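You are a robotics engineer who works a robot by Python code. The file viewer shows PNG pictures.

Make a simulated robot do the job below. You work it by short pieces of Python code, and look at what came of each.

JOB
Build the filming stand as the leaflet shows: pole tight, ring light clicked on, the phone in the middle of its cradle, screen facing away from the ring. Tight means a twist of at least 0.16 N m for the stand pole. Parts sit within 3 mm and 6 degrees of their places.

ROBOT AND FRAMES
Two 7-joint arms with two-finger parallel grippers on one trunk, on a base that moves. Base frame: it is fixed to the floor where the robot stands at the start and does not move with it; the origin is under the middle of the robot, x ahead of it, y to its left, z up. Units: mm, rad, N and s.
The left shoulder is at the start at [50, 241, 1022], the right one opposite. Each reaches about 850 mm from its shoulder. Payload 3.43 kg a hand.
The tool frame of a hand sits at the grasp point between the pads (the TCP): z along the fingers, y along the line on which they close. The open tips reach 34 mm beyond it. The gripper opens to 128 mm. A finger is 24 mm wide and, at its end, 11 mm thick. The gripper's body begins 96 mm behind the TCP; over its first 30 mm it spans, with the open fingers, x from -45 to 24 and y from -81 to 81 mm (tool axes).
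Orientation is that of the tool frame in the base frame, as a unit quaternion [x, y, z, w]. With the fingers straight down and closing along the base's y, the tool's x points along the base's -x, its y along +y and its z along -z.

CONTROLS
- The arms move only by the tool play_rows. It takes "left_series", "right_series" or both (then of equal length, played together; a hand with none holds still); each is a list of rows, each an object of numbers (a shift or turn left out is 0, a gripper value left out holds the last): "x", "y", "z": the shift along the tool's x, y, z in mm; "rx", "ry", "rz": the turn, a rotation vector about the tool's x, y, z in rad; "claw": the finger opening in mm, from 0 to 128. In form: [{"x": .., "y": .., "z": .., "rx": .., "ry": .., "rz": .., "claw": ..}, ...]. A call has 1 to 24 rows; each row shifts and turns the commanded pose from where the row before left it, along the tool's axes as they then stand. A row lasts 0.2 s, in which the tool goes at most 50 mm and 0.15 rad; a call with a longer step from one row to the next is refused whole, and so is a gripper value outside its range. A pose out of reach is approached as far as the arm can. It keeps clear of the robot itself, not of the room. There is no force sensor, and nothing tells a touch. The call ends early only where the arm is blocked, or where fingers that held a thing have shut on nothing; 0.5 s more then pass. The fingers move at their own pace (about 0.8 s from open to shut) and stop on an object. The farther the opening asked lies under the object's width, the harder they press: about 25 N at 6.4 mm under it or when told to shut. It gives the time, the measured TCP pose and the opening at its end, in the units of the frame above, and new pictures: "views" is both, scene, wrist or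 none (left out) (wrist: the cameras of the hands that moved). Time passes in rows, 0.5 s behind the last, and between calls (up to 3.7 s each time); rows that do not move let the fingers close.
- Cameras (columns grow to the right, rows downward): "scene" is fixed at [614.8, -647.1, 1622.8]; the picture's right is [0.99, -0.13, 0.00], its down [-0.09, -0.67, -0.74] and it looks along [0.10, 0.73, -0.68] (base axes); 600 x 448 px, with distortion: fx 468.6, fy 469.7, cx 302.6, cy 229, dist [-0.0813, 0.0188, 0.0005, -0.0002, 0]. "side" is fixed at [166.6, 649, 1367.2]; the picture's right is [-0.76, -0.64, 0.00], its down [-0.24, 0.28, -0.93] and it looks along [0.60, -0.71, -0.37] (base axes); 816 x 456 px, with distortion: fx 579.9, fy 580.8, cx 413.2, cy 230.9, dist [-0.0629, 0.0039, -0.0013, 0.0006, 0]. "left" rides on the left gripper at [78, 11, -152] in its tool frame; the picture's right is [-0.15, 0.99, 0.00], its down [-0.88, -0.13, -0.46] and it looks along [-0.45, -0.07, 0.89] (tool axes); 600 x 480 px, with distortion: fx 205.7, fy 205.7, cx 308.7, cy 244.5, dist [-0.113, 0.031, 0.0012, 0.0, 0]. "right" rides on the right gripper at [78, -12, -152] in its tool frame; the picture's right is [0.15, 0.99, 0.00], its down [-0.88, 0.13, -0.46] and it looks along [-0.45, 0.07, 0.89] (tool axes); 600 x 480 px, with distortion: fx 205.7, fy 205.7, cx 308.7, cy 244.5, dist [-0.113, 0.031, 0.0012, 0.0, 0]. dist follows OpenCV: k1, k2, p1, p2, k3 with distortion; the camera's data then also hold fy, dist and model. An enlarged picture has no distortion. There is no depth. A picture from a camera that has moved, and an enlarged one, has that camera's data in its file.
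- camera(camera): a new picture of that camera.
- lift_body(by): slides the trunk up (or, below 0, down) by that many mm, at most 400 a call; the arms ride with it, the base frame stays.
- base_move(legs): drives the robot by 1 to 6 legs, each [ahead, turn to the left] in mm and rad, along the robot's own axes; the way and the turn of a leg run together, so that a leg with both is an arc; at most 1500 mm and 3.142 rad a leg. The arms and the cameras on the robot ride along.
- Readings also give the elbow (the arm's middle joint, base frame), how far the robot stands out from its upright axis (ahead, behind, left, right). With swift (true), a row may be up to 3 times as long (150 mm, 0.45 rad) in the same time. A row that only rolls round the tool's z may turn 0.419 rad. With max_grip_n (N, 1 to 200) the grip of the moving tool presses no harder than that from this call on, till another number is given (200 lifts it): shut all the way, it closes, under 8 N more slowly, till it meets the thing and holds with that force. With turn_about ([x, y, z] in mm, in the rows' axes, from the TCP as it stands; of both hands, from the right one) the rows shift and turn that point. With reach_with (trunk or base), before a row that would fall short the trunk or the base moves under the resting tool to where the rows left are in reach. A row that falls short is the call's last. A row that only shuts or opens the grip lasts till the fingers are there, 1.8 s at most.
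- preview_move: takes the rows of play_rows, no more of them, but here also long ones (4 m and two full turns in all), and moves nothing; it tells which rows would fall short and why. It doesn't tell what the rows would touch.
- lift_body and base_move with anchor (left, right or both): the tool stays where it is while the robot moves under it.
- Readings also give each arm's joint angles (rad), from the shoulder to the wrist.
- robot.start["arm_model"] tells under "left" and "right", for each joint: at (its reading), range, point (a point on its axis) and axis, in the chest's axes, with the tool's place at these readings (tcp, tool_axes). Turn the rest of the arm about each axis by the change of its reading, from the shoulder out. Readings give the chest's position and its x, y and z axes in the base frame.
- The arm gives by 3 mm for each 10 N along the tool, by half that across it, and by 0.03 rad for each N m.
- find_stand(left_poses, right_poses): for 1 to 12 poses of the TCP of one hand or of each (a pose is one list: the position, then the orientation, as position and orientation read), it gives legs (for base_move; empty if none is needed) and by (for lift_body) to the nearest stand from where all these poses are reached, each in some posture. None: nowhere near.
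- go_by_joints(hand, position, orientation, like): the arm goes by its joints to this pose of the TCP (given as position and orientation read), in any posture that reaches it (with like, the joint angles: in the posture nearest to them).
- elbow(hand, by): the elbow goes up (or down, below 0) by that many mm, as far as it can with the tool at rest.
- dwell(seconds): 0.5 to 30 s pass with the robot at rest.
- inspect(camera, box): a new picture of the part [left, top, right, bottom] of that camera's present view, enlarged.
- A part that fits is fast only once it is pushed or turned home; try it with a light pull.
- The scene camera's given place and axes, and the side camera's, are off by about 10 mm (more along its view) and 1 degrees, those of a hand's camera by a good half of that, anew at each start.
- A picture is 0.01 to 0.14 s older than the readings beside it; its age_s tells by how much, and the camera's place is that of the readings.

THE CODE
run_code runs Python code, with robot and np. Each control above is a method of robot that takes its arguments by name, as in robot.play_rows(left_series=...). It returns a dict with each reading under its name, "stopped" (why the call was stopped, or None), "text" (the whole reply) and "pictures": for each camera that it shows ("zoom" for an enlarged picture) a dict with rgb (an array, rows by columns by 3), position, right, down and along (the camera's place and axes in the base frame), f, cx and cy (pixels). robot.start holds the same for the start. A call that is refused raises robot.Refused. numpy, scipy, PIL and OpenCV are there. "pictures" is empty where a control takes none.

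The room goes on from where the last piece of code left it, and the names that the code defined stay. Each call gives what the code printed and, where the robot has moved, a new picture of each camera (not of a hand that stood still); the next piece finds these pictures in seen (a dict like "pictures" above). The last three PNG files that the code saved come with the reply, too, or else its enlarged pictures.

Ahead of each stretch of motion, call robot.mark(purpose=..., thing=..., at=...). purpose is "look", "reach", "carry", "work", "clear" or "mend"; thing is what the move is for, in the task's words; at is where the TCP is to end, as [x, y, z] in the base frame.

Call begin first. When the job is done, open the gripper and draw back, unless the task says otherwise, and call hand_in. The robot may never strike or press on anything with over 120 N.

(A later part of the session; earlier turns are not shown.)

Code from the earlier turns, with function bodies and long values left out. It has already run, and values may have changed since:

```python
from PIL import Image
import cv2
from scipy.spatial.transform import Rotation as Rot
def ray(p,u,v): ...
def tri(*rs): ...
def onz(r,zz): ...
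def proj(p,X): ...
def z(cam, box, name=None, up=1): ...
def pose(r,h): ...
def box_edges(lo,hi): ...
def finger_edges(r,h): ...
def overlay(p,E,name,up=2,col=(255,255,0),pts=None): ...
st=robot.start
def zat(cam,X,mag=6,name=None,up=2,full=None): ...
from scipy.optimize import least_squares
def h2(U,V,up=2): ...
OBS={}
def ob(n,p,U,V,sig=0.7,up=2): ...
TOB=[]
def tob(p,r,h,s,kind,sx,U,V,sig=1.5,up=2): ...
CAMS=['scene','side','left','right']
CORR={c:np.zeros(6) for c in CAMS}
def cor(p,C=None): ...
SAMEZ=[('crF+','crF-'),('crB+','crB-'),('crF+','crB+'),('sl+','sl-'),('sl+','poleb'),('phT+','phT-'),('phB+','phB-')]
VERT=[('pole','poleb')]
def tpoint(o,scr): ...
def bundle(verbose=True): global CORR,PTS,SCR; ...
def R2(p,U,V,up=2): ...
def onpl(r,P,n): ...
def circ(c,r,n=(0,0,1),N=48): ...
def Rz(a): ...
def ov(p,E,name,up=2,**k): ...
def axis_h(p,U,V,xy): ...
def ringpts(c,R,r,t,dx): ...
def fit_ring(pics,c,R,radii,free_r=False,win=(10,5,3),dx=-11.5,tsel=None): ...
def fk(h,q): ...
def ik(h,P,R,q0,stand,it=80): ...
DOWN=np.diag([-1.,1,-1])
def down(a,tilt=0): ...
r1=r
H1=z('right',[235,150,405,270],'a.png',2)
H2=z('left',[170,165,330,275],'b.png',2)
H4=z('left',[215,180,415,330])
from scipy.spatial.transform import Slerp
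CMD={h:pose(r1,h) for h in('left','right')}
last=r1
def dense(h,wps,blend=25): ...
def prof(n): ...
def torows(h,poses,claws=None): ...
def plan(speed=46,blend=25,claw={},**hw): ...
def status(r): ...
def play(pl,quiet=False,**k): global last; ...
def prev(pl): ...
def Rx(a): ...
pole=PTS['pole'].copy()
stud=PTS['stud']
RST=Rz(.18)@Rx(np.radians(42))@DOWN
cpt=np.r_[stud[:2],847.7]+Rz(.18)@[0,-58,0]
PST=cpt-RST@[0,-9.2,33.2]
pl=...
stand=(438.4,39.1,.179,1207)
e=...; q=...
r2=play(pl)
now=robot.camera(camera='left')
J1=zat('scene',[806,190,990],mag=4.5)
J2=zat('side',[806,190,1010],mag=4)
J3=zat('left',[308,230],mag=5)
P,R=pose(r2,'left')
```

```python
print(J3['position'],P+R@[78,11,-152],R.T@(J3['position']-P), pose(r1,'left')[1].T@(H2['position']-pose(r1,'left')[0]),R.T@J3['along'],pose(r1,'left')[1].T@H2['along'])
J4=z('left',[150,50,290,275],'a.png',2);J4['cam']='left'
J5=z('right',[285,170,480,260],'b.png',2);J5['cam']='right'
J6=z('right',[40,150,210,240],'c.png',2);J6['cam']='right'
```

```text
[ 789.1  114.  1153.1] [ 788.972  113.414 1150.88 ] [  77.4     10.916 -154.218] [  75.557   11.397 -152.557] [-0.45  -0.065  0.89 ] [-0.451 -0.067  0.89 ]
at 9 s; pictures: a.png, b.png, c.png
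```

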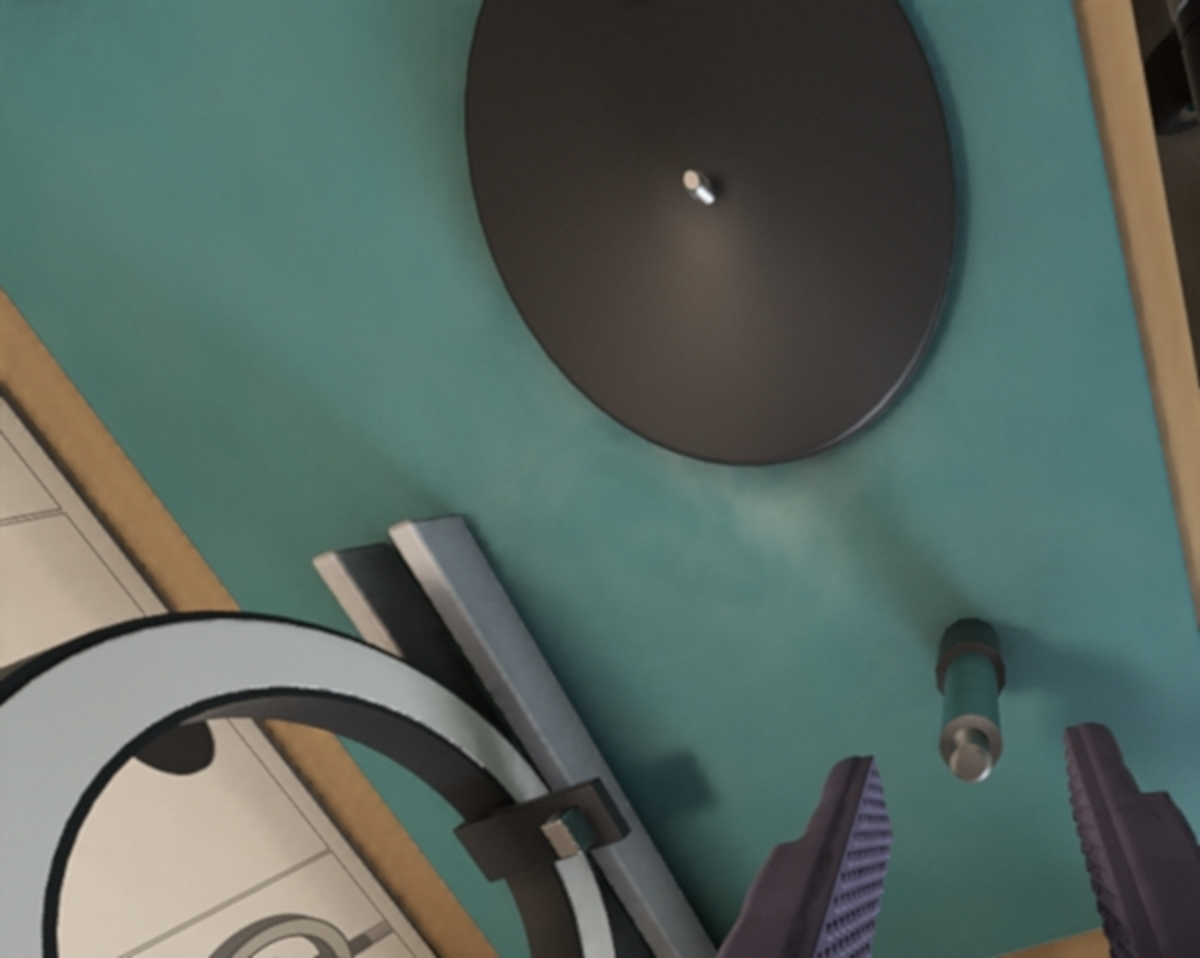

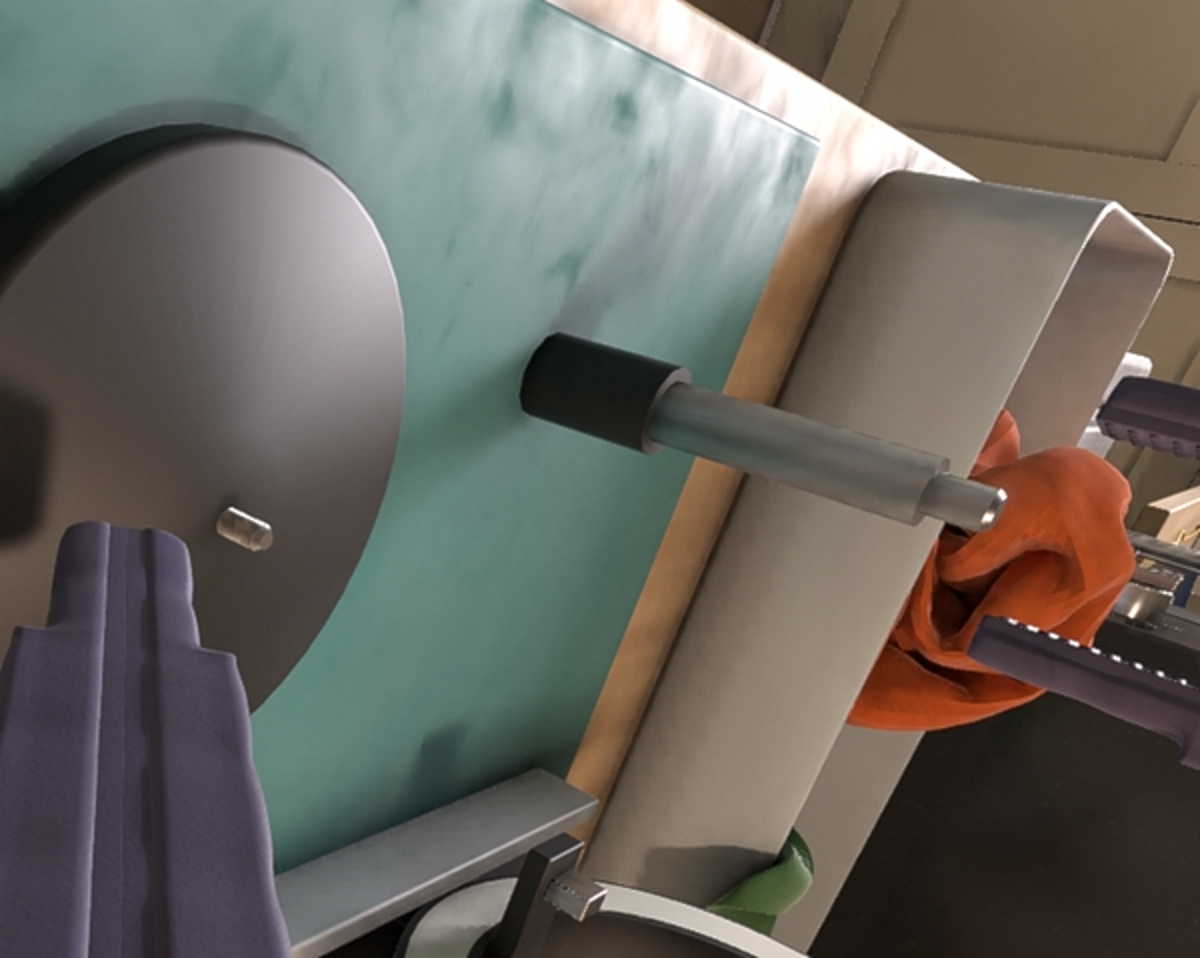

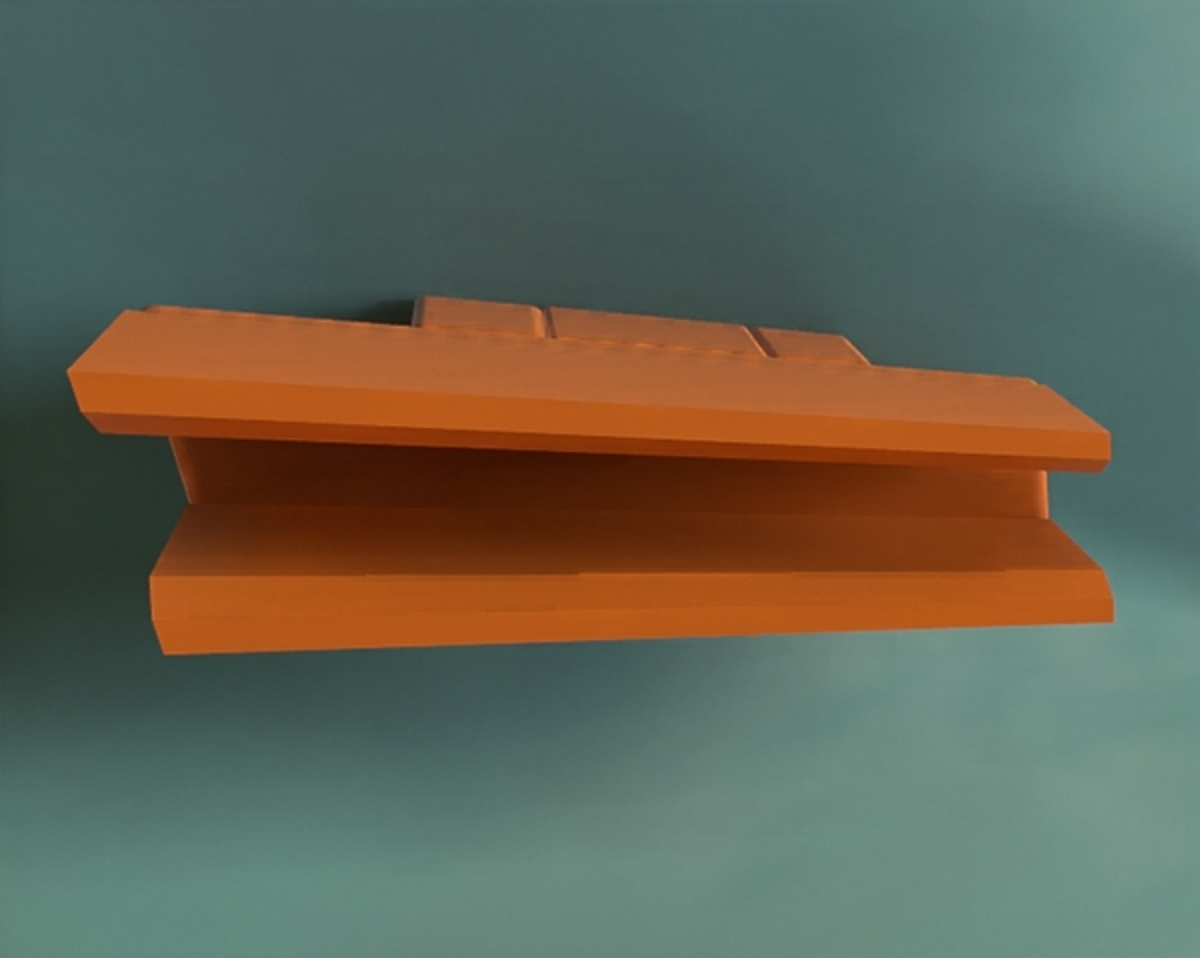

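```python
def camR(p):
    R=np.stack([p['right'],p['down'],p['along']],1).astype(float); u,_,vt=np.linalg.svd(R); return u@vt
STATES={}
def addstate(r,h,p): STATES[(h,r['t'])]=(pose(r,h),(np.array(p['position'],float),camR(p)))
for h in('left','right'): addstate(st,h,st['pictures'][h])
addstate(r1,'left',H2);addstate(r1,'right',H1);addstate(r2,'left',J3);addstate(r2,'right',J5)
for p,r in((H1,r1),(H2,r1),(H4,r1),(J3,r2),(J4,r2),(J5,r2),(J6,r2)): p['pid']=(p['cam'],r['t'])
for k,((P,R),(c,Rc)) in sorted(STATES.items()): print(k,R.T@(c-P),Rot.from_matrix(R.T@Rc).as_euler('ZXY').round(4).tolist())
ob('pole',J3,595,450);ob('stud',J4,691,179);ob('peg',J4,561,837);ob('brB-',J4,453,830);ob('brB+',J4,488,882);ob('brF-',J4,591,782);ob('brF+',J4,623,838)
ob('stud',J5,266,539);ob('pole',J5,1000,510);ob('peg',J5,595,904)
for n,uv in {'crF-':(66,371),'crF+':(1111,432),'crB-':(163,655),'crB+':(1114,621),'sl-':(545,307),'sl+':(751,326)}.items(): ob(n,J6,*uv,sig=1.5)
tob(J3,r2,'left',-1,'in',1,346,424);tob(J3,r2,'left',1,'in',1,838,352)
tob(J1,r2,'left',1,'in',1,455,558,sig=.8);tob(J1,r2,'left',-1,'in',1,641,548,sig=.8)
tob(J2,r2,'left',-1,'in',1,835,572,sig=.8);tob(J2,r2,'left',-1,'in',-1,731,611,sig=.8);tob(J2,r2,'left',1,'scr',1,972,67,sig=1)
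tob(J5,r2,'left',-1,'in',1,985,616,sig=1)
tob(J5,r2,'right',1,'in',1,131,528,sig=1.5)
def mountR(h): return Rot.from_euler('ZXY',[np.pi/2+(.147 if h=='left' else -.147),-.474,0]).as_matrix()
MN={h:(np.array([78,11 if h=='left' else -12,-152.]),mountR(h)) for h in('left','right')}
print(MN)
```

```text
('left', 0.0) [  78.175   12.449 -153.925] [1.719, -0.4737, 0.0014]
('left', 5.3) [  75.557   11.397 -152.557] [1.7188, -0.4732, 0.0006]
('left', 9.0) [  77.4     10.916 -154.218] [1.7171, -0.4726, 0.0011]
('right', 0.0) [  78.084  -10.356 -152.044] [1.4225, -0.4733, 0.0002]
('right', 5.3) [  76.507  -11.954 -151.613] [1.4251, -0.4717, 0.0033]
('right', 9.0) [  77.611  -11.706 -150.43 ] [1.4237, -0.4756, -0.0023]
{'left': (array([  78.,   11., -152.]), array([[-0.146, -0.88 , -0.452],
       [ 0.989, -0.13 , -0.067],
       [ 0.   , -0.456,  0.89 ]])), 'right': (array([  78.,  -12., -152.]), array([[ 0.146, -0.88 , -0.452],
       [ 0.989,  0.13 ,  0.067],
       [ 0.   , -0.456,  0.89 ]]))}
at 9 s; pictures: none, as the robot has not moved
```

```python
MN={h:(np.array([77.7,11.5*s,-152.2]),Rot.from_euler('ZXY',[np.pi/2+.147*s,-.473,0]).as_matrix()) for h,s in(('left',1),('right',-1))}
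def cpose(p):
    m,Rm=MN[p['cam']]; R=camR(p)@Rm.T; return np.array(p['position'])-R@m,R
def rv(w): return cv2.Rodrigues(np.array(w,float))[0]
def tpoint(o,scr):
    p,uv,sig,P,R,w,s,kind,sx,pid=o
    if kind=='in': return np.array([scr[6]*sx,s*(w+scr[4]),scr[5]])
    if kind=='out': return np.array([scr[6]*sx,s*(w+scr[3]),scr[5]])
    if kind=='scr': return np.array([scr[0]*sx,s*(w+scr[1]),scr[2]])
def bundle(sr=1.,sc=1.,verbose=False):
    global CORR,PTS,SCR,TRUE
    names=list(OBS); pids=sorted(STATES)
    CP={k:cpose({'cam':k[0],'position':v[1][0],'right':v[1][1][:,0],'down':v[1][1][:,1],'along':v[1][1][:,2]}) for k,v in STATES.items()}
    DR={k:np.r_[STATES[k][0][0]-CP[k][0],Rot.from_matrix(STATES[k][0][1]@CP[k][1].T).as_rotvec()] for k in pids}
    X0=[PTS[n] if n in PTS else tri(*[ray(cor(p),*uv) for p,uv,s in OBS[n]])[0] for n in names]
    x0=np.concatenate([np.concatenate([CORR[c] for c in CAMS]),[6.5,18,-89,10,.6,34,12],np.zeros(6*len(pids)),np.ravel(X0)]); k=31+6*len(pids)
    RC_={}
    def res(x,show=False):
        C={c:(x[6*i:6*i+3],rv(x[6*i+3:6*i+6])) for i,c in enumerate(CAMS)}; scr=x[24:31]; dp=dict(zip(pids,x[31:k].reshape(-1,6))); X=dict(zip(names,x[k:].reshape(-1,3)))
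        T={i:(CP[i][0]+dp[i][:3],rv(dp[i][3:])@CP[i][1]) for i in pids}
        def pr(p,Y):
            if 'pid' in p: P,R=T[p['pid']]; c=P+R@MN[p['cam']][0]; Rc=R@MN[p['cam']][1]
            else:
                if p['cam'] not in RC_: RC_[p['cam']]=camR(p)
                c=p['position'];Rc=RC_[p['cam']]
            v=C[p['cam']][1].T@(Rc.T@(Y-c)-C[p['cam']][0]); return np.array([v[0]/v[2]*p['f']+p['cx'],v[1]/v[2]*p['f']+p['cy']])
        r=[]
        for n in names:
            e=[(pr(p,X[n])-uv)/s for p,uv,s in OBS[n]]; r+=e
            if show: print(n,X[n].round(1),np.round(np.ravel(e),1))
        for o in TOB:
            P,R=T[o[-1]]; e=(pr(o[0],P+R@tpoint(o,scr))-o[1])/o[2]; r.append(e)
            if show and abs(e).max()>1.2: print(o[0]['cam'],o[-1],o[6:9],e.round(1))
        for i,c in enumerate(CAMS): r.append(x[6*i:6*i+6]/(np.array([7,7,12,.012,.012,.012])*(1 if i<2 else .55)))
        w=np.array([1,1,1,.002,.002,.002])
        for i in pids: r+= [dp[i]/w/np.array([sc]*3+[max(sc,.3)]*3),(dp[i]-DR[i])/w/sr]
        r.append([(scr[5]-34)/.4,(scr[6]-12)/.3])
        for a,b in SAMEZ: r.append([(X[a][2]-X[b][2])/0.3])
        r.append([(X['phB+'][2]-0.7-X['sl+'][2])/0.6])
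        for a,b in VERT: r.append((X[a][:2]-X[b][:2])/0.3)
        if show is None: return T
        return np.concatenate(r)
    s=least_squares(res,x0,x_scale='jac',loss='soft_l1',f_scale=2,max_nfev=25)
    CORR={c:s.x[6*i:6*i+6] for i,c in enumerate(CAMS)}; SCR=s.x[24:31]; PTS=dict(zip(names,s.x[k:].reshape(-1,3))); TRUE=res(s.x,None)
    if verbose: res(s.x,True)
    print('cost',s.cost,SCR,'pole',PTS['pole'],'stud',PTS['stud'])
    for i,d in zip(pids,s.x[31:k].reshape(-1,6)): print(i,'true-cam',d[:3].round(1),'true-read',(d-DR[i])[:3].round(1))
import time;t0=time.time()
bundle(1,1);bundle(.1,1);bundle(1,.1,True);print(CORR,time.time()-t0)
```

```text
cost 48.21077829889042 [  6.577  18.555 -89.767  10.428   0.797  33.935  11.83 ] pole [806.367 189.443 957.003] stud [852.541  33.231 865.955]
('left', 0.0) true-cam [ 0.2 -0.1 -0.8] true-read [-0.2  1.   1. ]
('left', 5.3) true-cam [-1.2 -0.2 -0.4] true-read [ 1.   0.1 -0.1]
('left', 9.0) true-cam [-0.4 -0.1 -0.6] true-read [-0.1  0.1  1.4]
('right', 0.0) true-cam [ 0.1 -0.9 -0.1] true-read [-0.2  0.4 -0.3]
('right', 5.3) true-cam [-0.5 -0.1  0.5] true-read [ 0.5  0.1 -0.2]
('right', 9.0) true-cam [ 0.1 -0.5  0.7] true-read [ 0.5  0.2 -0.8]
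cost 82.04360883648278 [  6.603  18.372 -91.347  10.084   0.687  32.598  11.779] pole [806.309 189.13  957.705] stud [852.488  32.989 866.669]
('left', 0.0) true-cam [ 0.3 -1.1 -1.7] true-read [-0.   0.   0.1]
('left', 5.3) true-cam [-2.1 -0.3 -0.5] true-read [ 0.1  0.1 -0.1]
('left', 9.0) true-cam [-0.4 -0.3 -1.7] true-read [-0.  -0.   0.2]
('right', 0.0) true-cam [ 0.3 -1.3  0. ] true-read [-0.  -0.  -0.1]
('right', 5.3) true-cam [-0.9 -0.1  0.7] true-read [-0.  0. -0.]
('right', 9.0) true-cam [-0.4 -0.8  1.4] true-read [ 0.  -0.  -0.1]
crF+ [ 828.6 -119.7  873.6] [-0.2 -0.5  0.1  0.4 -0.6  0.3]
crF- [ 834.6 -179.6  873.4] [ 0.6 -0.5  0.8  0.1 -0.3 -0.8  0.1  0.2]
crB+ [ 847.6 -117.9  873.6] [-0.1 -0.4  0.1  0.3 -0.5  0.3  0.3 -1.  -0.4  0.5]
crB- [ 853.6 -177.7  873.5] [ 0.3 -0.3  0.7 -0.   0.1  0.5  0.6 -0.3 -0.  -0. ]
sl+ [ 830.8 -141.7  832.2] [-0.6  1.4 -0.8 -0.3  0.4  0.1]
sl- [ 832.4 -157.   832.3] [ 0.  -0.   0.1  0.3 -0.1  0.2]
pole [806.6 189.7 957. ] [ 0.  -2.2 -0.   0.9  1.7  0.6 -0.4  0.7  0.4 -0.5 -0.4  1.2]
stud [852.6  33.3 865.9] [ 0.9 -0.4  1.3  0.5 -0.5  0.3 -0.7 -0.6  0.1  1.3  0.4  0.4]
peg [955.8 204.7 908. ] [ 0.3  0.7  0.2  0.1 -0.1 -0.9  0.1  0.5  0.3  1.8  0.6  0.5]
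brB+ [1000.1  220.9  893.7] [ 0.5  0.2  0.1 -0.3 -0.2  0.1  0.8 -0.2  1.1  0.2]
brB- [1002.2  197.5  894. ] [-0.2  0.3  0.1 -0.   0.6 -0.2  0.5  0.3 -0.7 -0. ]
brF- [945.3 191.6 894.1] [ 0.3 -0.5  0.7  0.6 -0.7  1.2]
brF+ [943.2 215.  893.8] [ 0.5 -0.2  0.4  0.2  0.3  0.8]
dot [1031.4 -182.9  865.6] [-0.1  0.   0.1 -0.   0.2  0.4]
phT+ [1019.5  -61.7  898.2] [-0.  -0.2 -0.4  0.4 -1.6 -0.8]
phT- [1033.3 -198.4  898.1] [ 0.3 -0.6  0.1  0.2 -0.9 -0.3]
phB+ [1019.4  -61.6  832.9] [-0.4  0.4 -0.2  0.1 -0.3  0.8]
phB- [1033.4 -198.2  832.8] [-0.7  0.6 -0.7 -0.9]
lf0 [1140.3  -85.7  831.2] [-0.2  0.2 -0.1 -0.1 -0.1  0.4]
lf1 [1171.5  -76.5  886.5] [ 0.  -0.  -0.1 -0.1 -0.2 -0.5]
lf2 [1164.7  -76.4  874.5] [-0.2  0.2 -0.4 -0.2 -0.4 -0.5]
lf3 [1155.4  -57.2  861.8] [ 0.2 -0.  -0.1 -0.1  0.3 -0.7]
lf4 [1152.5  -57.5  856.4] [-0.1  0.1  0.   0.  -0.1  0.5]
lf5 [1136.2  253.   877.1] [ 0.1 -0.3  0.1  0.2]
lf6 [1128.5  267.2  865.6] [-0.4  0.8 -0.4 -0.5]
poleb [806.7 190.1 831.9] [-0.5  0.5  0.3 -1.1]
side ('left', 0.0) (-1, 'in', -1) [ 0.3 -2.1]
scene ('left', 0.0) (-1, 'scr', 1) [-1.6  0.5]
scene ('left', 0.0) (-1, 'scr', -1) [-1.4  0.6]
right ('right', 5.3) (-1, 'in', -1) [ 0.2 -1.2]
right ('right', 5.3) (1, 'in', 1) [-1.  -1.5]
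left ('left', 9.0) (1, 'in', 1) [-1.7  0.3]
side ('left', 9.0) (-1, 'in', -1) [-1.6 -0.8]
side ('left', 9.0) (1, 'scr', 1) [ 0.  -1.3]
right ('left', 9.0) (-1, 'in', 1) [ 1.6 -0.9]
cost 68.78903476168273 [  6.563  19.092 -89.598  10.842   0.819  34.185  11.818] pole [806.63  189.722 956.982] stud [852.638  33.313 865.903]
('left', 0.0) true-cam [ 0.1  0.  -0.1] true-read [-0.2  1.1  1.7]
('left', 5.3) true-cam [-0.1 -0.   0. ] true-read [2.1 0.3 0.4]
('left', 9.0) true-cam [-0.1  0.  -0.1] true-read [0.3 0.3 1.9]
('right', 0.0) true-cam [-0.1 -0.1  0.1] true-read [-0.4  1.2 -0.1]
('right', 5.3) true-cam [-0. -0.  0.] true-read [ 0.9  0.1 -0.7]
('right', 9.0) true-cam [0.1 0.  0.1] true-read [ 0.5  0.7 -1.4]
{'scene': array([ 7.88 , -1.402, -3.468,  0.001,  0.003,  0.018]), 'side': array([ 2.162,  3.769, -4.527,  0.002, -0.005, -0.014]), 'left': array([-0.952, -1.956,  0.706,  0.002,  0.006,  0.004]), 'right': array([ 2.874, -1.253, -3.82 ,  0.002,  0.003,  0.003])} 6.802264928817749
at 9 s; pictures: none, as the robot has not moved
```

```python
bundle(.7,.7)
for h in('left','right'):
    print(h,TRUE[(h,9.0)][0]-CMD[h][0],Rot.from_matrix(TRUE[(h,9.0)][1]@CMD[h][1].T).as_rotvec().round(4).tolist()); CMD[h]=TRUE[(h,9.0)]
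pole=PTS['pole'].copy();pole[:2]=(pole[:2]+PTS['poleb'][:2])/2;stud=PTS['stud'].copy(); MAT=(PTS['sl+'][2]+PTS['poleb'][2])/2; print(pole,stud,MAT)
cpt=np.r_[stud[:2],MAT+14.5]+Rz(.18)@[0,-58,0]; PST=cpt-RST@[0,-9.2,33.2]
robot.mark(purpose='reach',thing='stand pole',at=[float(pole[0]),float(pole[1]),923])
r=play(plan(speed=30,left=[([*pole[:2],923],down(1.5))],right=[(PST+[0,0,1],RST)],claw={'left':32}))
def grip(h,w,**k): return play({h:([CMD[h]],[{'claw':float(w)}])},**k)
r3=grip('left',0)
```

```text
cost 55.88483140181746 [  6.579  18.606 -89.823  10.443   0.797  33.904  11.826] pole [806.37  189.444 957.047] stud [852.519  33.204 865.998]
('left', 0.0) true-cam [ 0.2 -0.2 -0.8] true-read [-0.1  0.9  1. ]
('left', 5.3) true-cam [-1.2 -0.1 -0.4] true-read [ 1.   0.2 -0. ]
('left', 9.0) true-cam [-0.4 -0.1 -0.6] true-read [-0.1  0.1  1.4]
('right', 0.0) true-cam [ 0.1 -0.9 -0.1] true-read [-0.2  0.4 -0.2]
('right', 5.3) true-cam [-0.5 -0.1  0.4] true-read [ 0.4  0.1 -0.2]
('right', 9.0) true-cam [ 0.1 -0.5  0.7] true-read [ 0.5  0.2 -0.8]
left [-0.3    1.883  0.48 ] [0.0031, -0.0001, -0.0028]
right [-1.336  0.907  1.57 ] [-0.0008, 0.0011, -0.0027]
[806.419 189.635 957.047] [852.519  33.204 865.998] 832.1794779671236
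left [806.4 189.  923.1] err [-0.019 -0.635  0.1  ] rot [-0.0069, 0.0045, 0.0071] w 32.2 q [ 2.15  0.19 -2.41  1.93  2.04 -0.78  2.61]
right [863.8 -39.3 879.2] err [-1.856 -0.311  0.692] rot [0.0018, 0.0004, -0.0019] w 0.0 q [ 1.36  1.08 -1.81  1.86 -1.08  0.74 -2.73]
t 10.5 stopped None chest [437.6, 38.8, 1207.3]
left [806.5 189.1 922.5] err [ 0.081 -0.535 -0.5  ] rot [-0.0044, -0.0041, 0.0071] w 17.1 q [ 2.16  0.19 -2.42  1.94  2.03 -0.77  2.62]
right [863.8 -39.3 879.2] err [-1.856 -0.311  0.692] rot [0.0018, 0.0004, -0.0019] w 0.0 q [ 1.36  1.08 -1.81  1.86 -1.08  0.74 -2.73]
t 11.4 stopped None chest [437.5, 38.8, 1207.2]
at 11 s; pictures: scene, right, left, side
```

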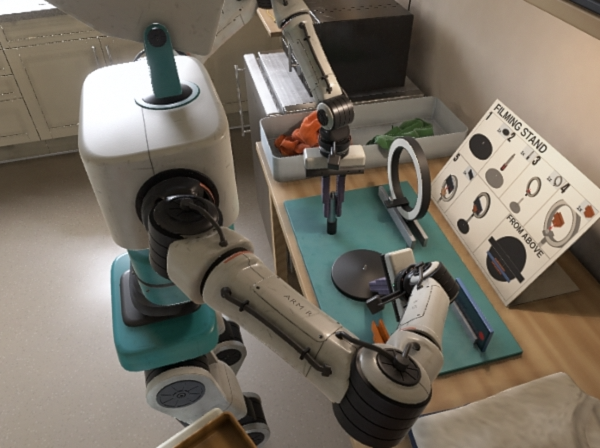

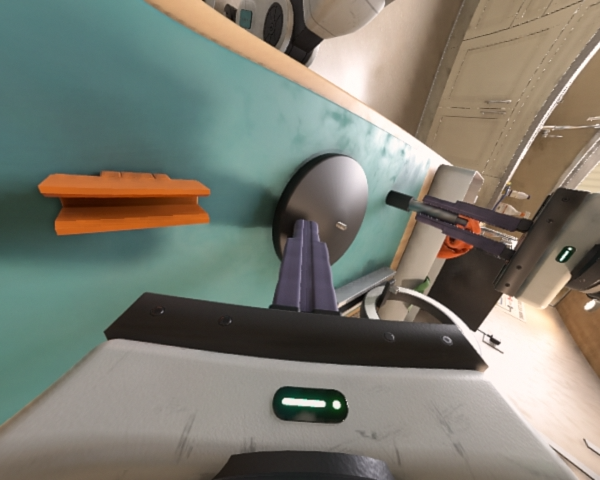

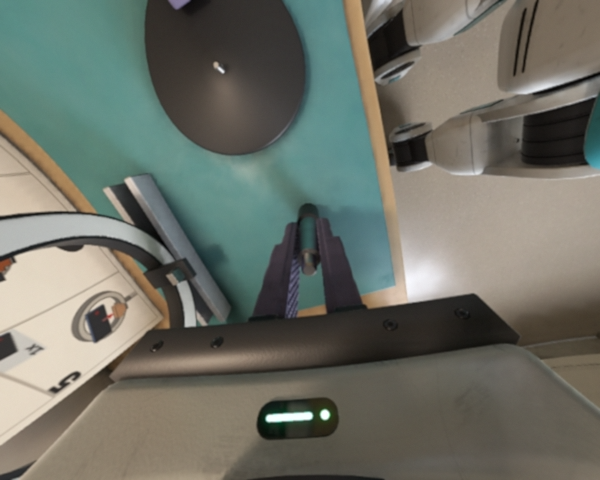

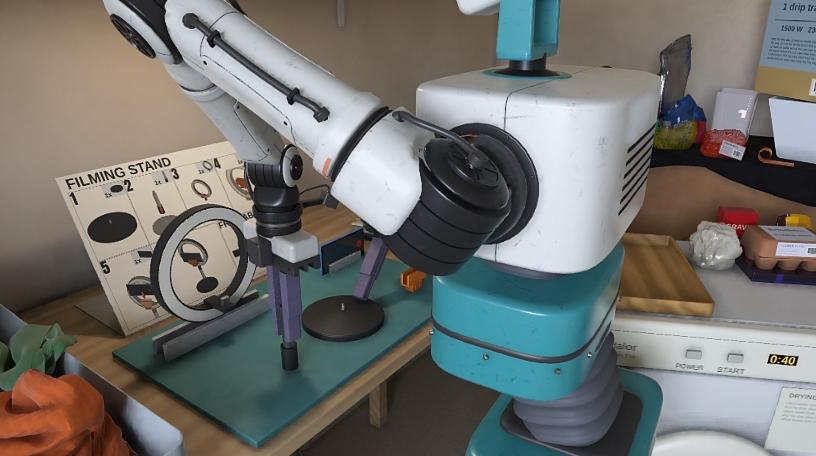

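```python
robot.mark(purpose='carry',thing='stand pole',at=[float(stud[0]),float(stud[1]),961])
r4=play(plan(speed=35,blend=15,left=[([*pole[:2],972],down(1.52)),([*stud[:2],980],down(1.7)),([*stud[:2],961],down(1.7))],right=[(PST+[0,0,-2.5],RST)]))
K1=zat('scene',[*stud[:2],915],mag=5,name='a.png');K2=zat('side',[*stud[:2],910],mag=6,name='b.png');K3=zat('right',[*stud[:2],895],mag=5,name='c.png')
```

```text
left [853.7  31.8 961.3] err [ 1.181 -1.404  0.3  ] rot [-0.0056, -0.0004, 0.0052] w 17.1 q [ 2.1  -0.2  -2.22  1.46  2.3  -1.    2.78]
right [863.8 -39.4 879.1] err [-1.856 -0.411  4.092] rot [0.0088, 0.0015, 0.0026] w 0.0 q [ 1.35  1.08 -1.81  1.86 -1.07  0.74 -2.75]
t 13.5 stopped None chest [435.1, 38.4, 1207.4]
at 14 s; pictures: scene, left, side, a.png, b.png, c.png
```

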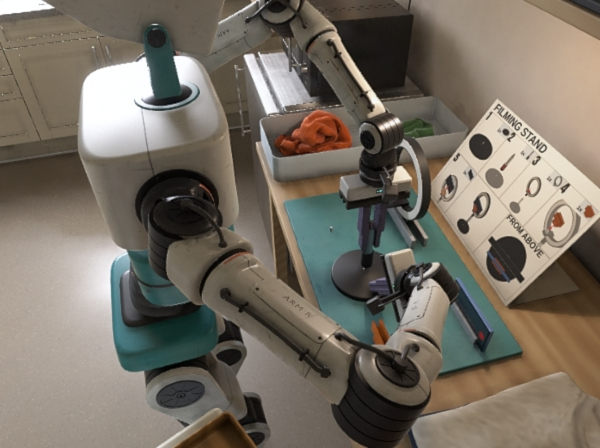

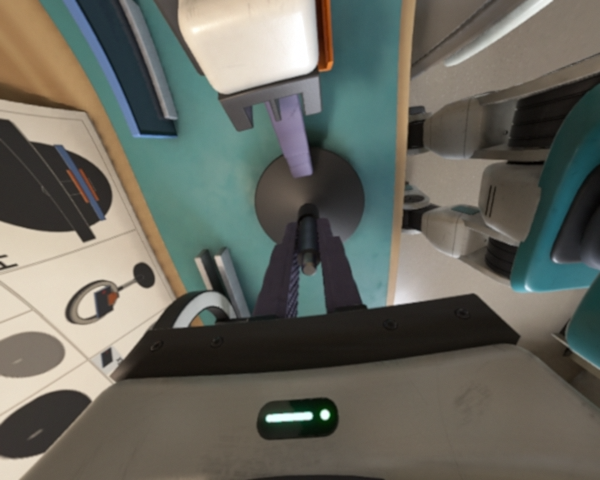

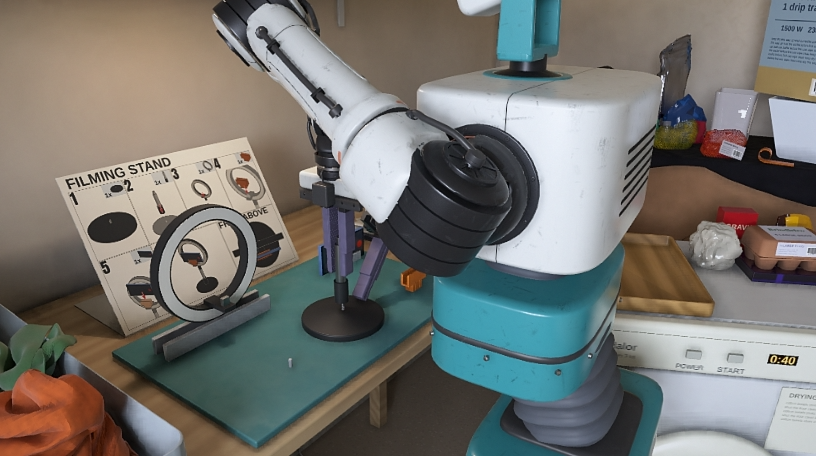

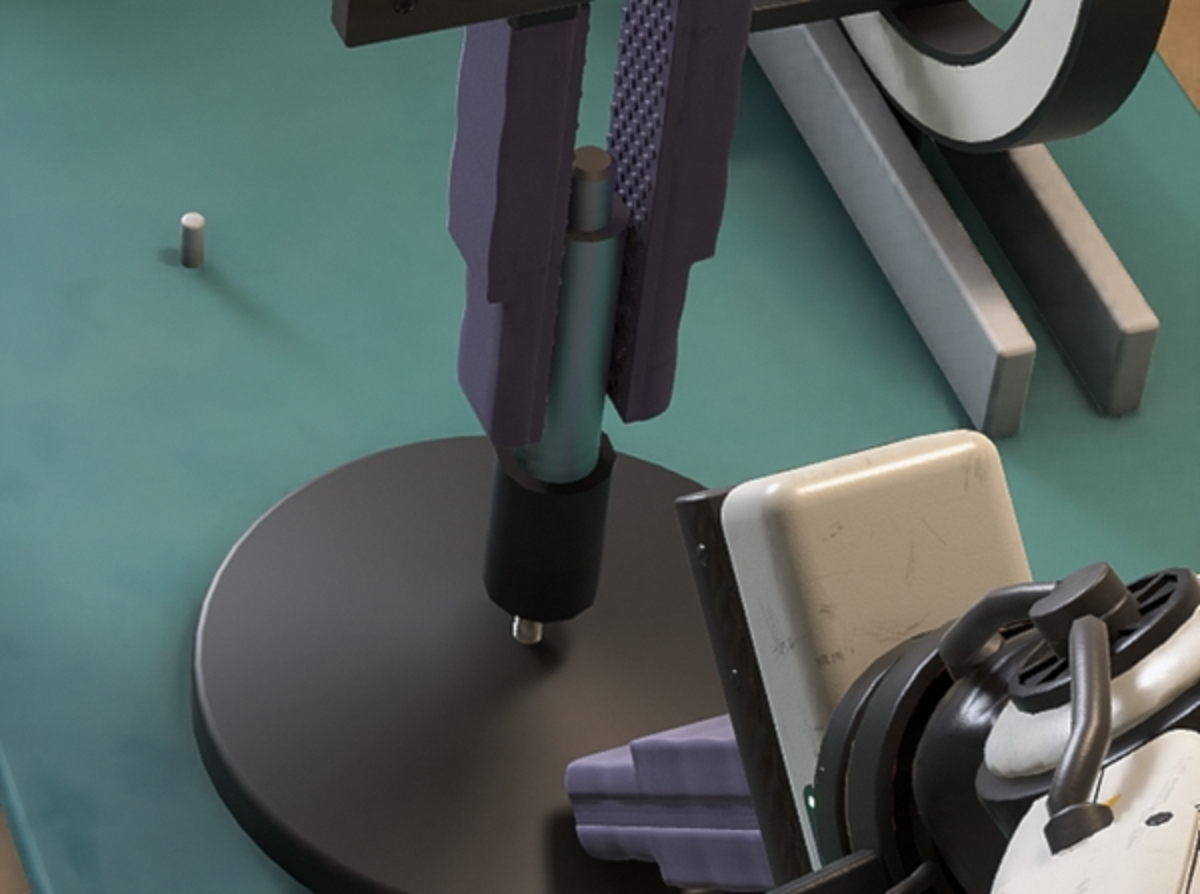

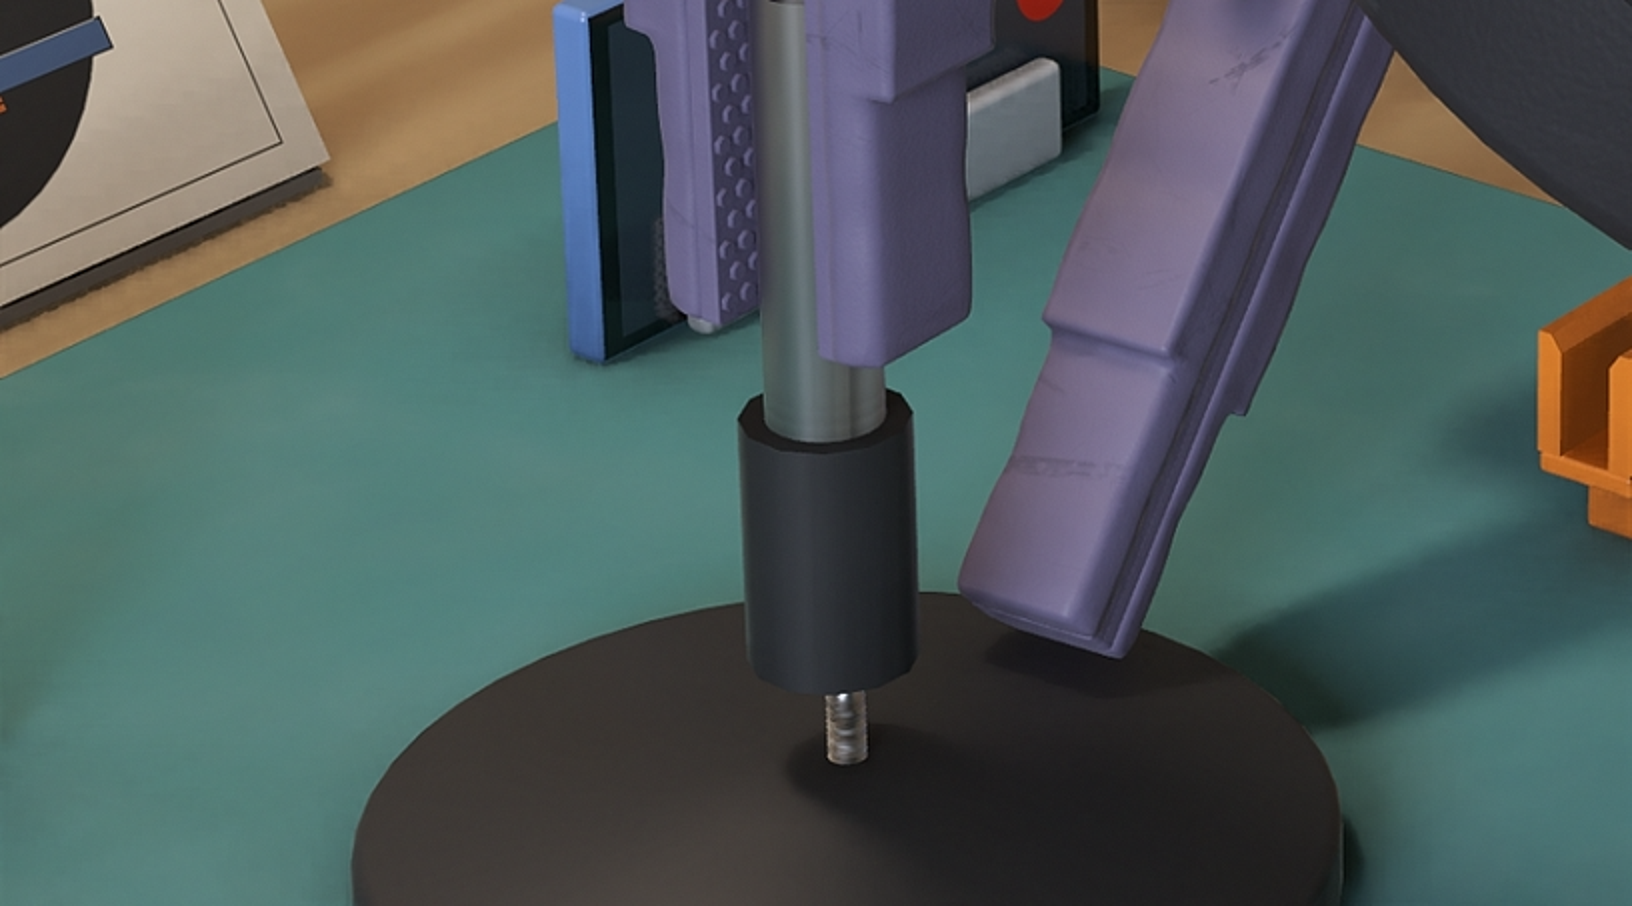

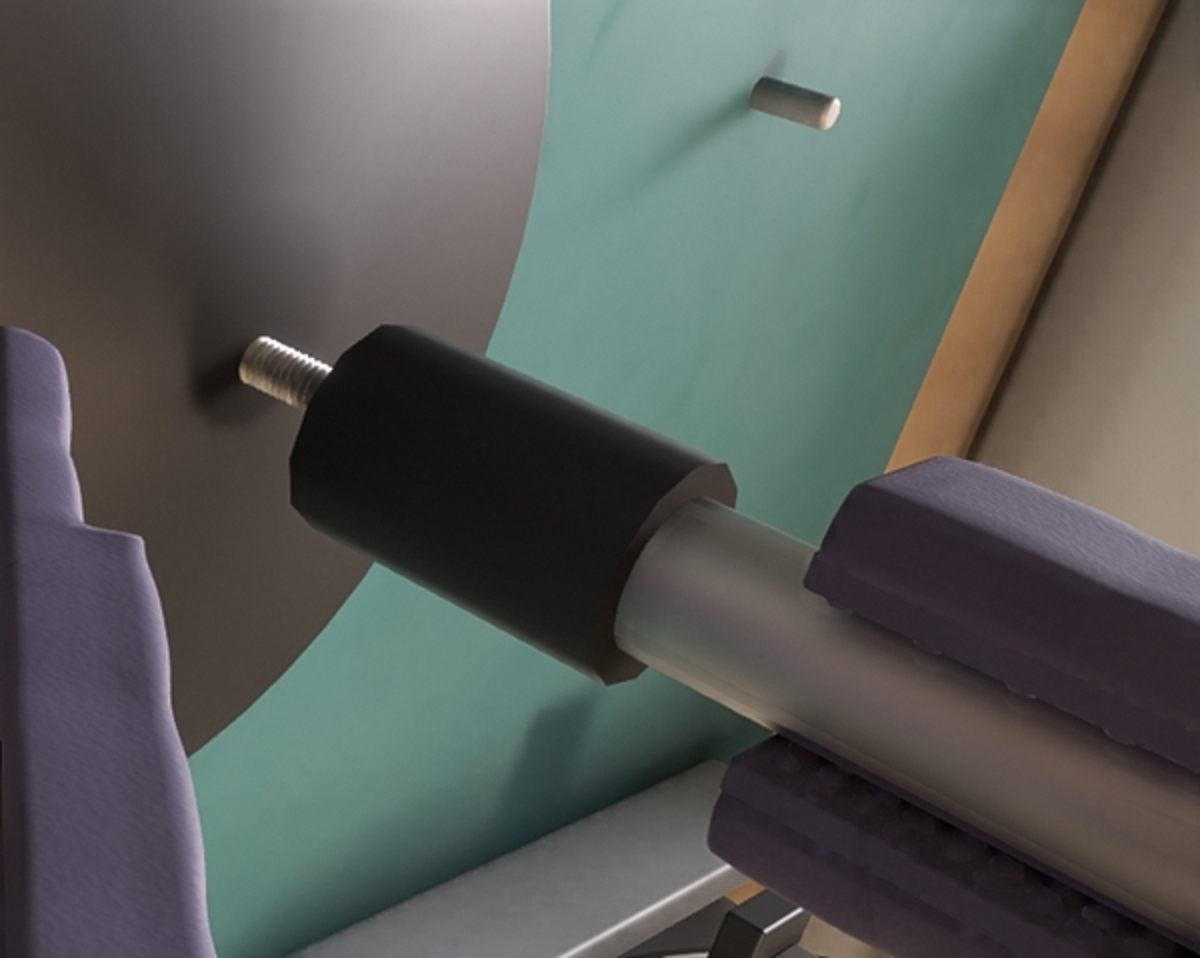

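```python
def lateral(p,U,V,xy):
    o,d=R2(p,U,V); n=np.cross(d,[0,0,1]);n/=np.linalg.norm(n); X,_=tri((o,d),(np.r_[xy[:2],0],np.array([0,0,1.])))
    return n[:2].round(2),round(float((o-np.r_[xy[:2],0])@n),2),round(float(X[2]),1)
print('stud base',tri(R2(K1,527,634),R2(K2,848,755)))
print('collar bottom',tri(R2(K1,540,583),R2(K2,831.5,658)))
print('collar top',tri(R2(K1,556,455),R2(K2,825.5,417)))
for n,p,uv in [('stud',K1,(527,630)),('cb',K1,(540.5,580)),('ct',K1,(556,455)),('top',K1,(592,160)),('stud',K2,(847.5,730)),('cb',K2,(831.5,658)),('ct',K2,(825.5,417)),('stud',K3,(286,371)),('cb',K3,(340,415)),('ct',K3,(667,573))]:
    print(p['cam'],n,lateral(p,*uv,stud))
```

```text
stud base (array([852.667,  33.31 , 854.396]), [0.1, 0.1])
collar bottom (array([854.633,  33.908, 870.357]), [0.33, 0.33])
collar top (array([854.58 ,  33.558, 910.809]), [0.11, 0.11])
scene stud (array([ 0.95, -0.32]), -0.05, 855.7)
scene cb (array([ 0.95, -0.32]), 1.62, 872.4)
scene ct (array([ 0.95, -0.32]), 1.78, 911.7)
scene top (array([ 0.95, -0.32]), 2.0, 996.9)
side stud (array([-0.67, -0.75]), -0.19, 858.8)
side cb (array([-0.66, -0.75]), -2.18, 871.2)
side ct (array([-0.67, -0.75]), -1.72, 911.5)
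right stud (array([ 0.97, -0.23]), -1.09, 859.1)
right cb (array([ 0.97, -0.24]), 0.81, 868.4)
right ct (array([ 0.97, -0.24]), 0.78, 911.4)
at 14 s; pictures: none, as the robot has not moved
```

```python
K4=zat('left',[308,240],mag=5)
def best(r,h,p):
    (P1,R1),(P2,R2_)=pose(r,h),cpose(p); return (P1+P2)/2,Rot.from_matrix([R1,R2_]).mean().as_matrix()
def toolcam(p):
    q=dict(p); m,Rm=MN[p['cam']]; q['position']=m; q['right'],q['down'],q['along']=Rm.T; return q
print(cpose(K4)[0],pose(r4,'left')[0],cpose(K4)[1][:,2],pose(r4,'left')[1][:,2])
E=circ([0,0,-34.2],4)+circ([0,0,-19.2],9)+circ([0,0,50.8],12.5)+circ([0,0,90.8],12.5)
ov(toolcam(K4),E,'a.png')
```

```text
[854.482  33.348 962.644] [853.7  31.8 961.3] [-0.    -0.006 -1.   ] [ 0.    -0.006 -1.   ]
at 14 s; pictures: a.png
```

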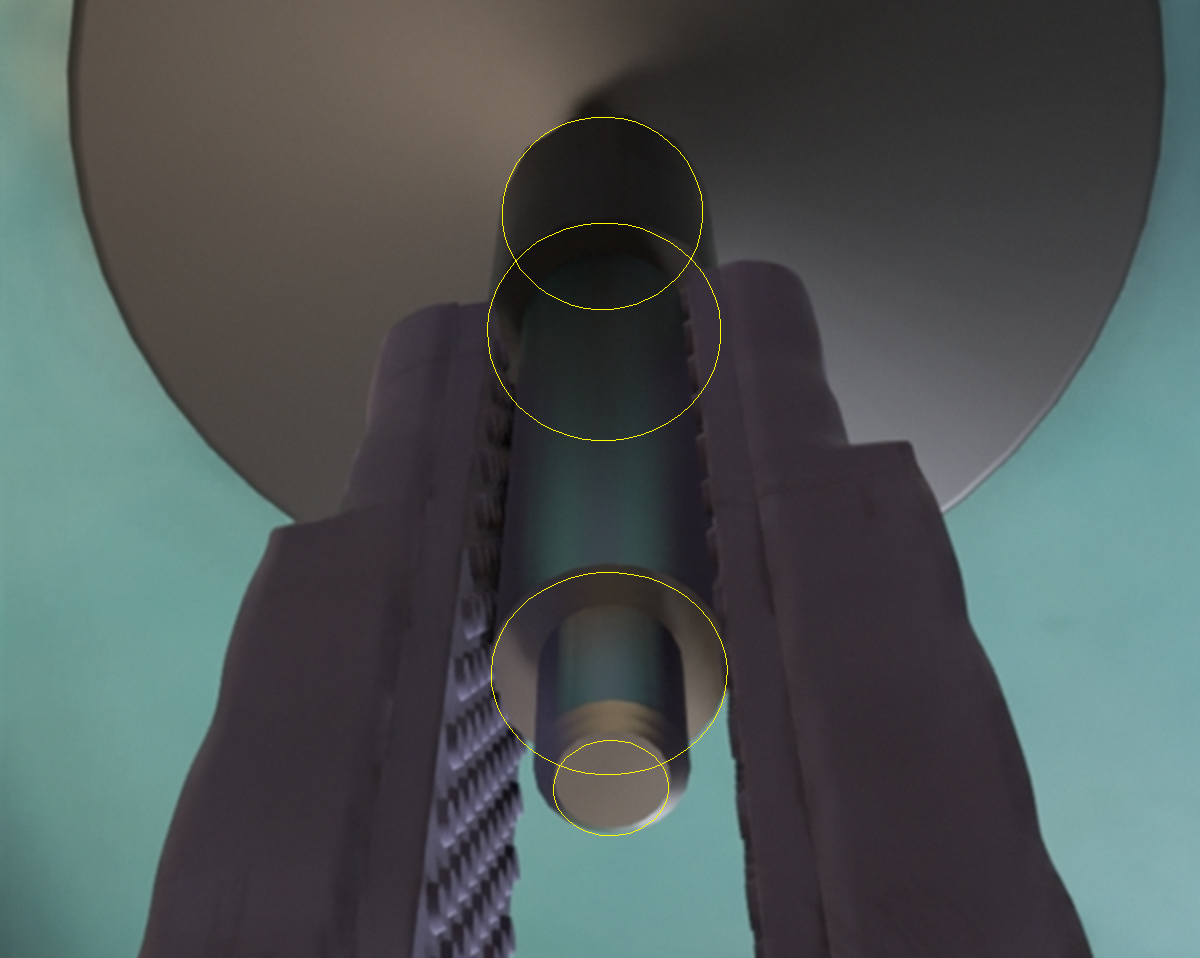

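```python
AX=CMD['left'][0][:2]+[-2.0,-1.0]; TL=Rx(.004)
def line(h,poses,claws=None): return {h:(poses,torows(h,poses,claws))}
robot.mark(purpose='carry',thing='stand pole',at=[float(stud[0]),float(stud[1]),953])
r5=play(line('left',[(np.r_[AX,zz],TL@down(1.7)) for zz in(959.5,957.5,955.5,953.5,952)]))
def strip(ps,name,up=2,crops=None):
    ims=[]
    for i,p in enumerate(ps):
        im=Image.fromarray(p['rgb']); 
        if crops: im=im.crop(crops[i])
        ims.append(im.resize((int(im.width*up),int(im.height*up)),Image.BICUBIC))
    o=Image.new('RGB',(sum(i.width for i in ims),max(i.height for i in ims)));x=0
    for i in ims: o.paste(i,(x,0));x+=i.width
    o.save(name)
def lookpole():
    a=zat('side',[*stud[:2],910],mag=6,name='a.png');b=zat('right',[*stud[:2],880],mag=6,name='b.png'); return a,b
L1=lookpole()
```

```text
left [850.3  31.  953.9] err [-0.219 -1.204  1.9  ] rot [0.0005, -0.004, 0.0052] w 17.1 q [ 2.09 -0.22 -2.22  1.45  2.29 -0.99  2.79]
right [863.8 -39.4 879.1] err [-1.856 -0.411  4.092] rot [0.0088, 0.0015, 0.0026] w 0.0 q [ 1.35  1.08 -1.81  1.86 -1.07  0.74 -2.75]
t 15.3 stopped None chest [435.2, 38.5, 1207.5]
at 15 s; pictures: scene, left, side, a.png, b.png
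```

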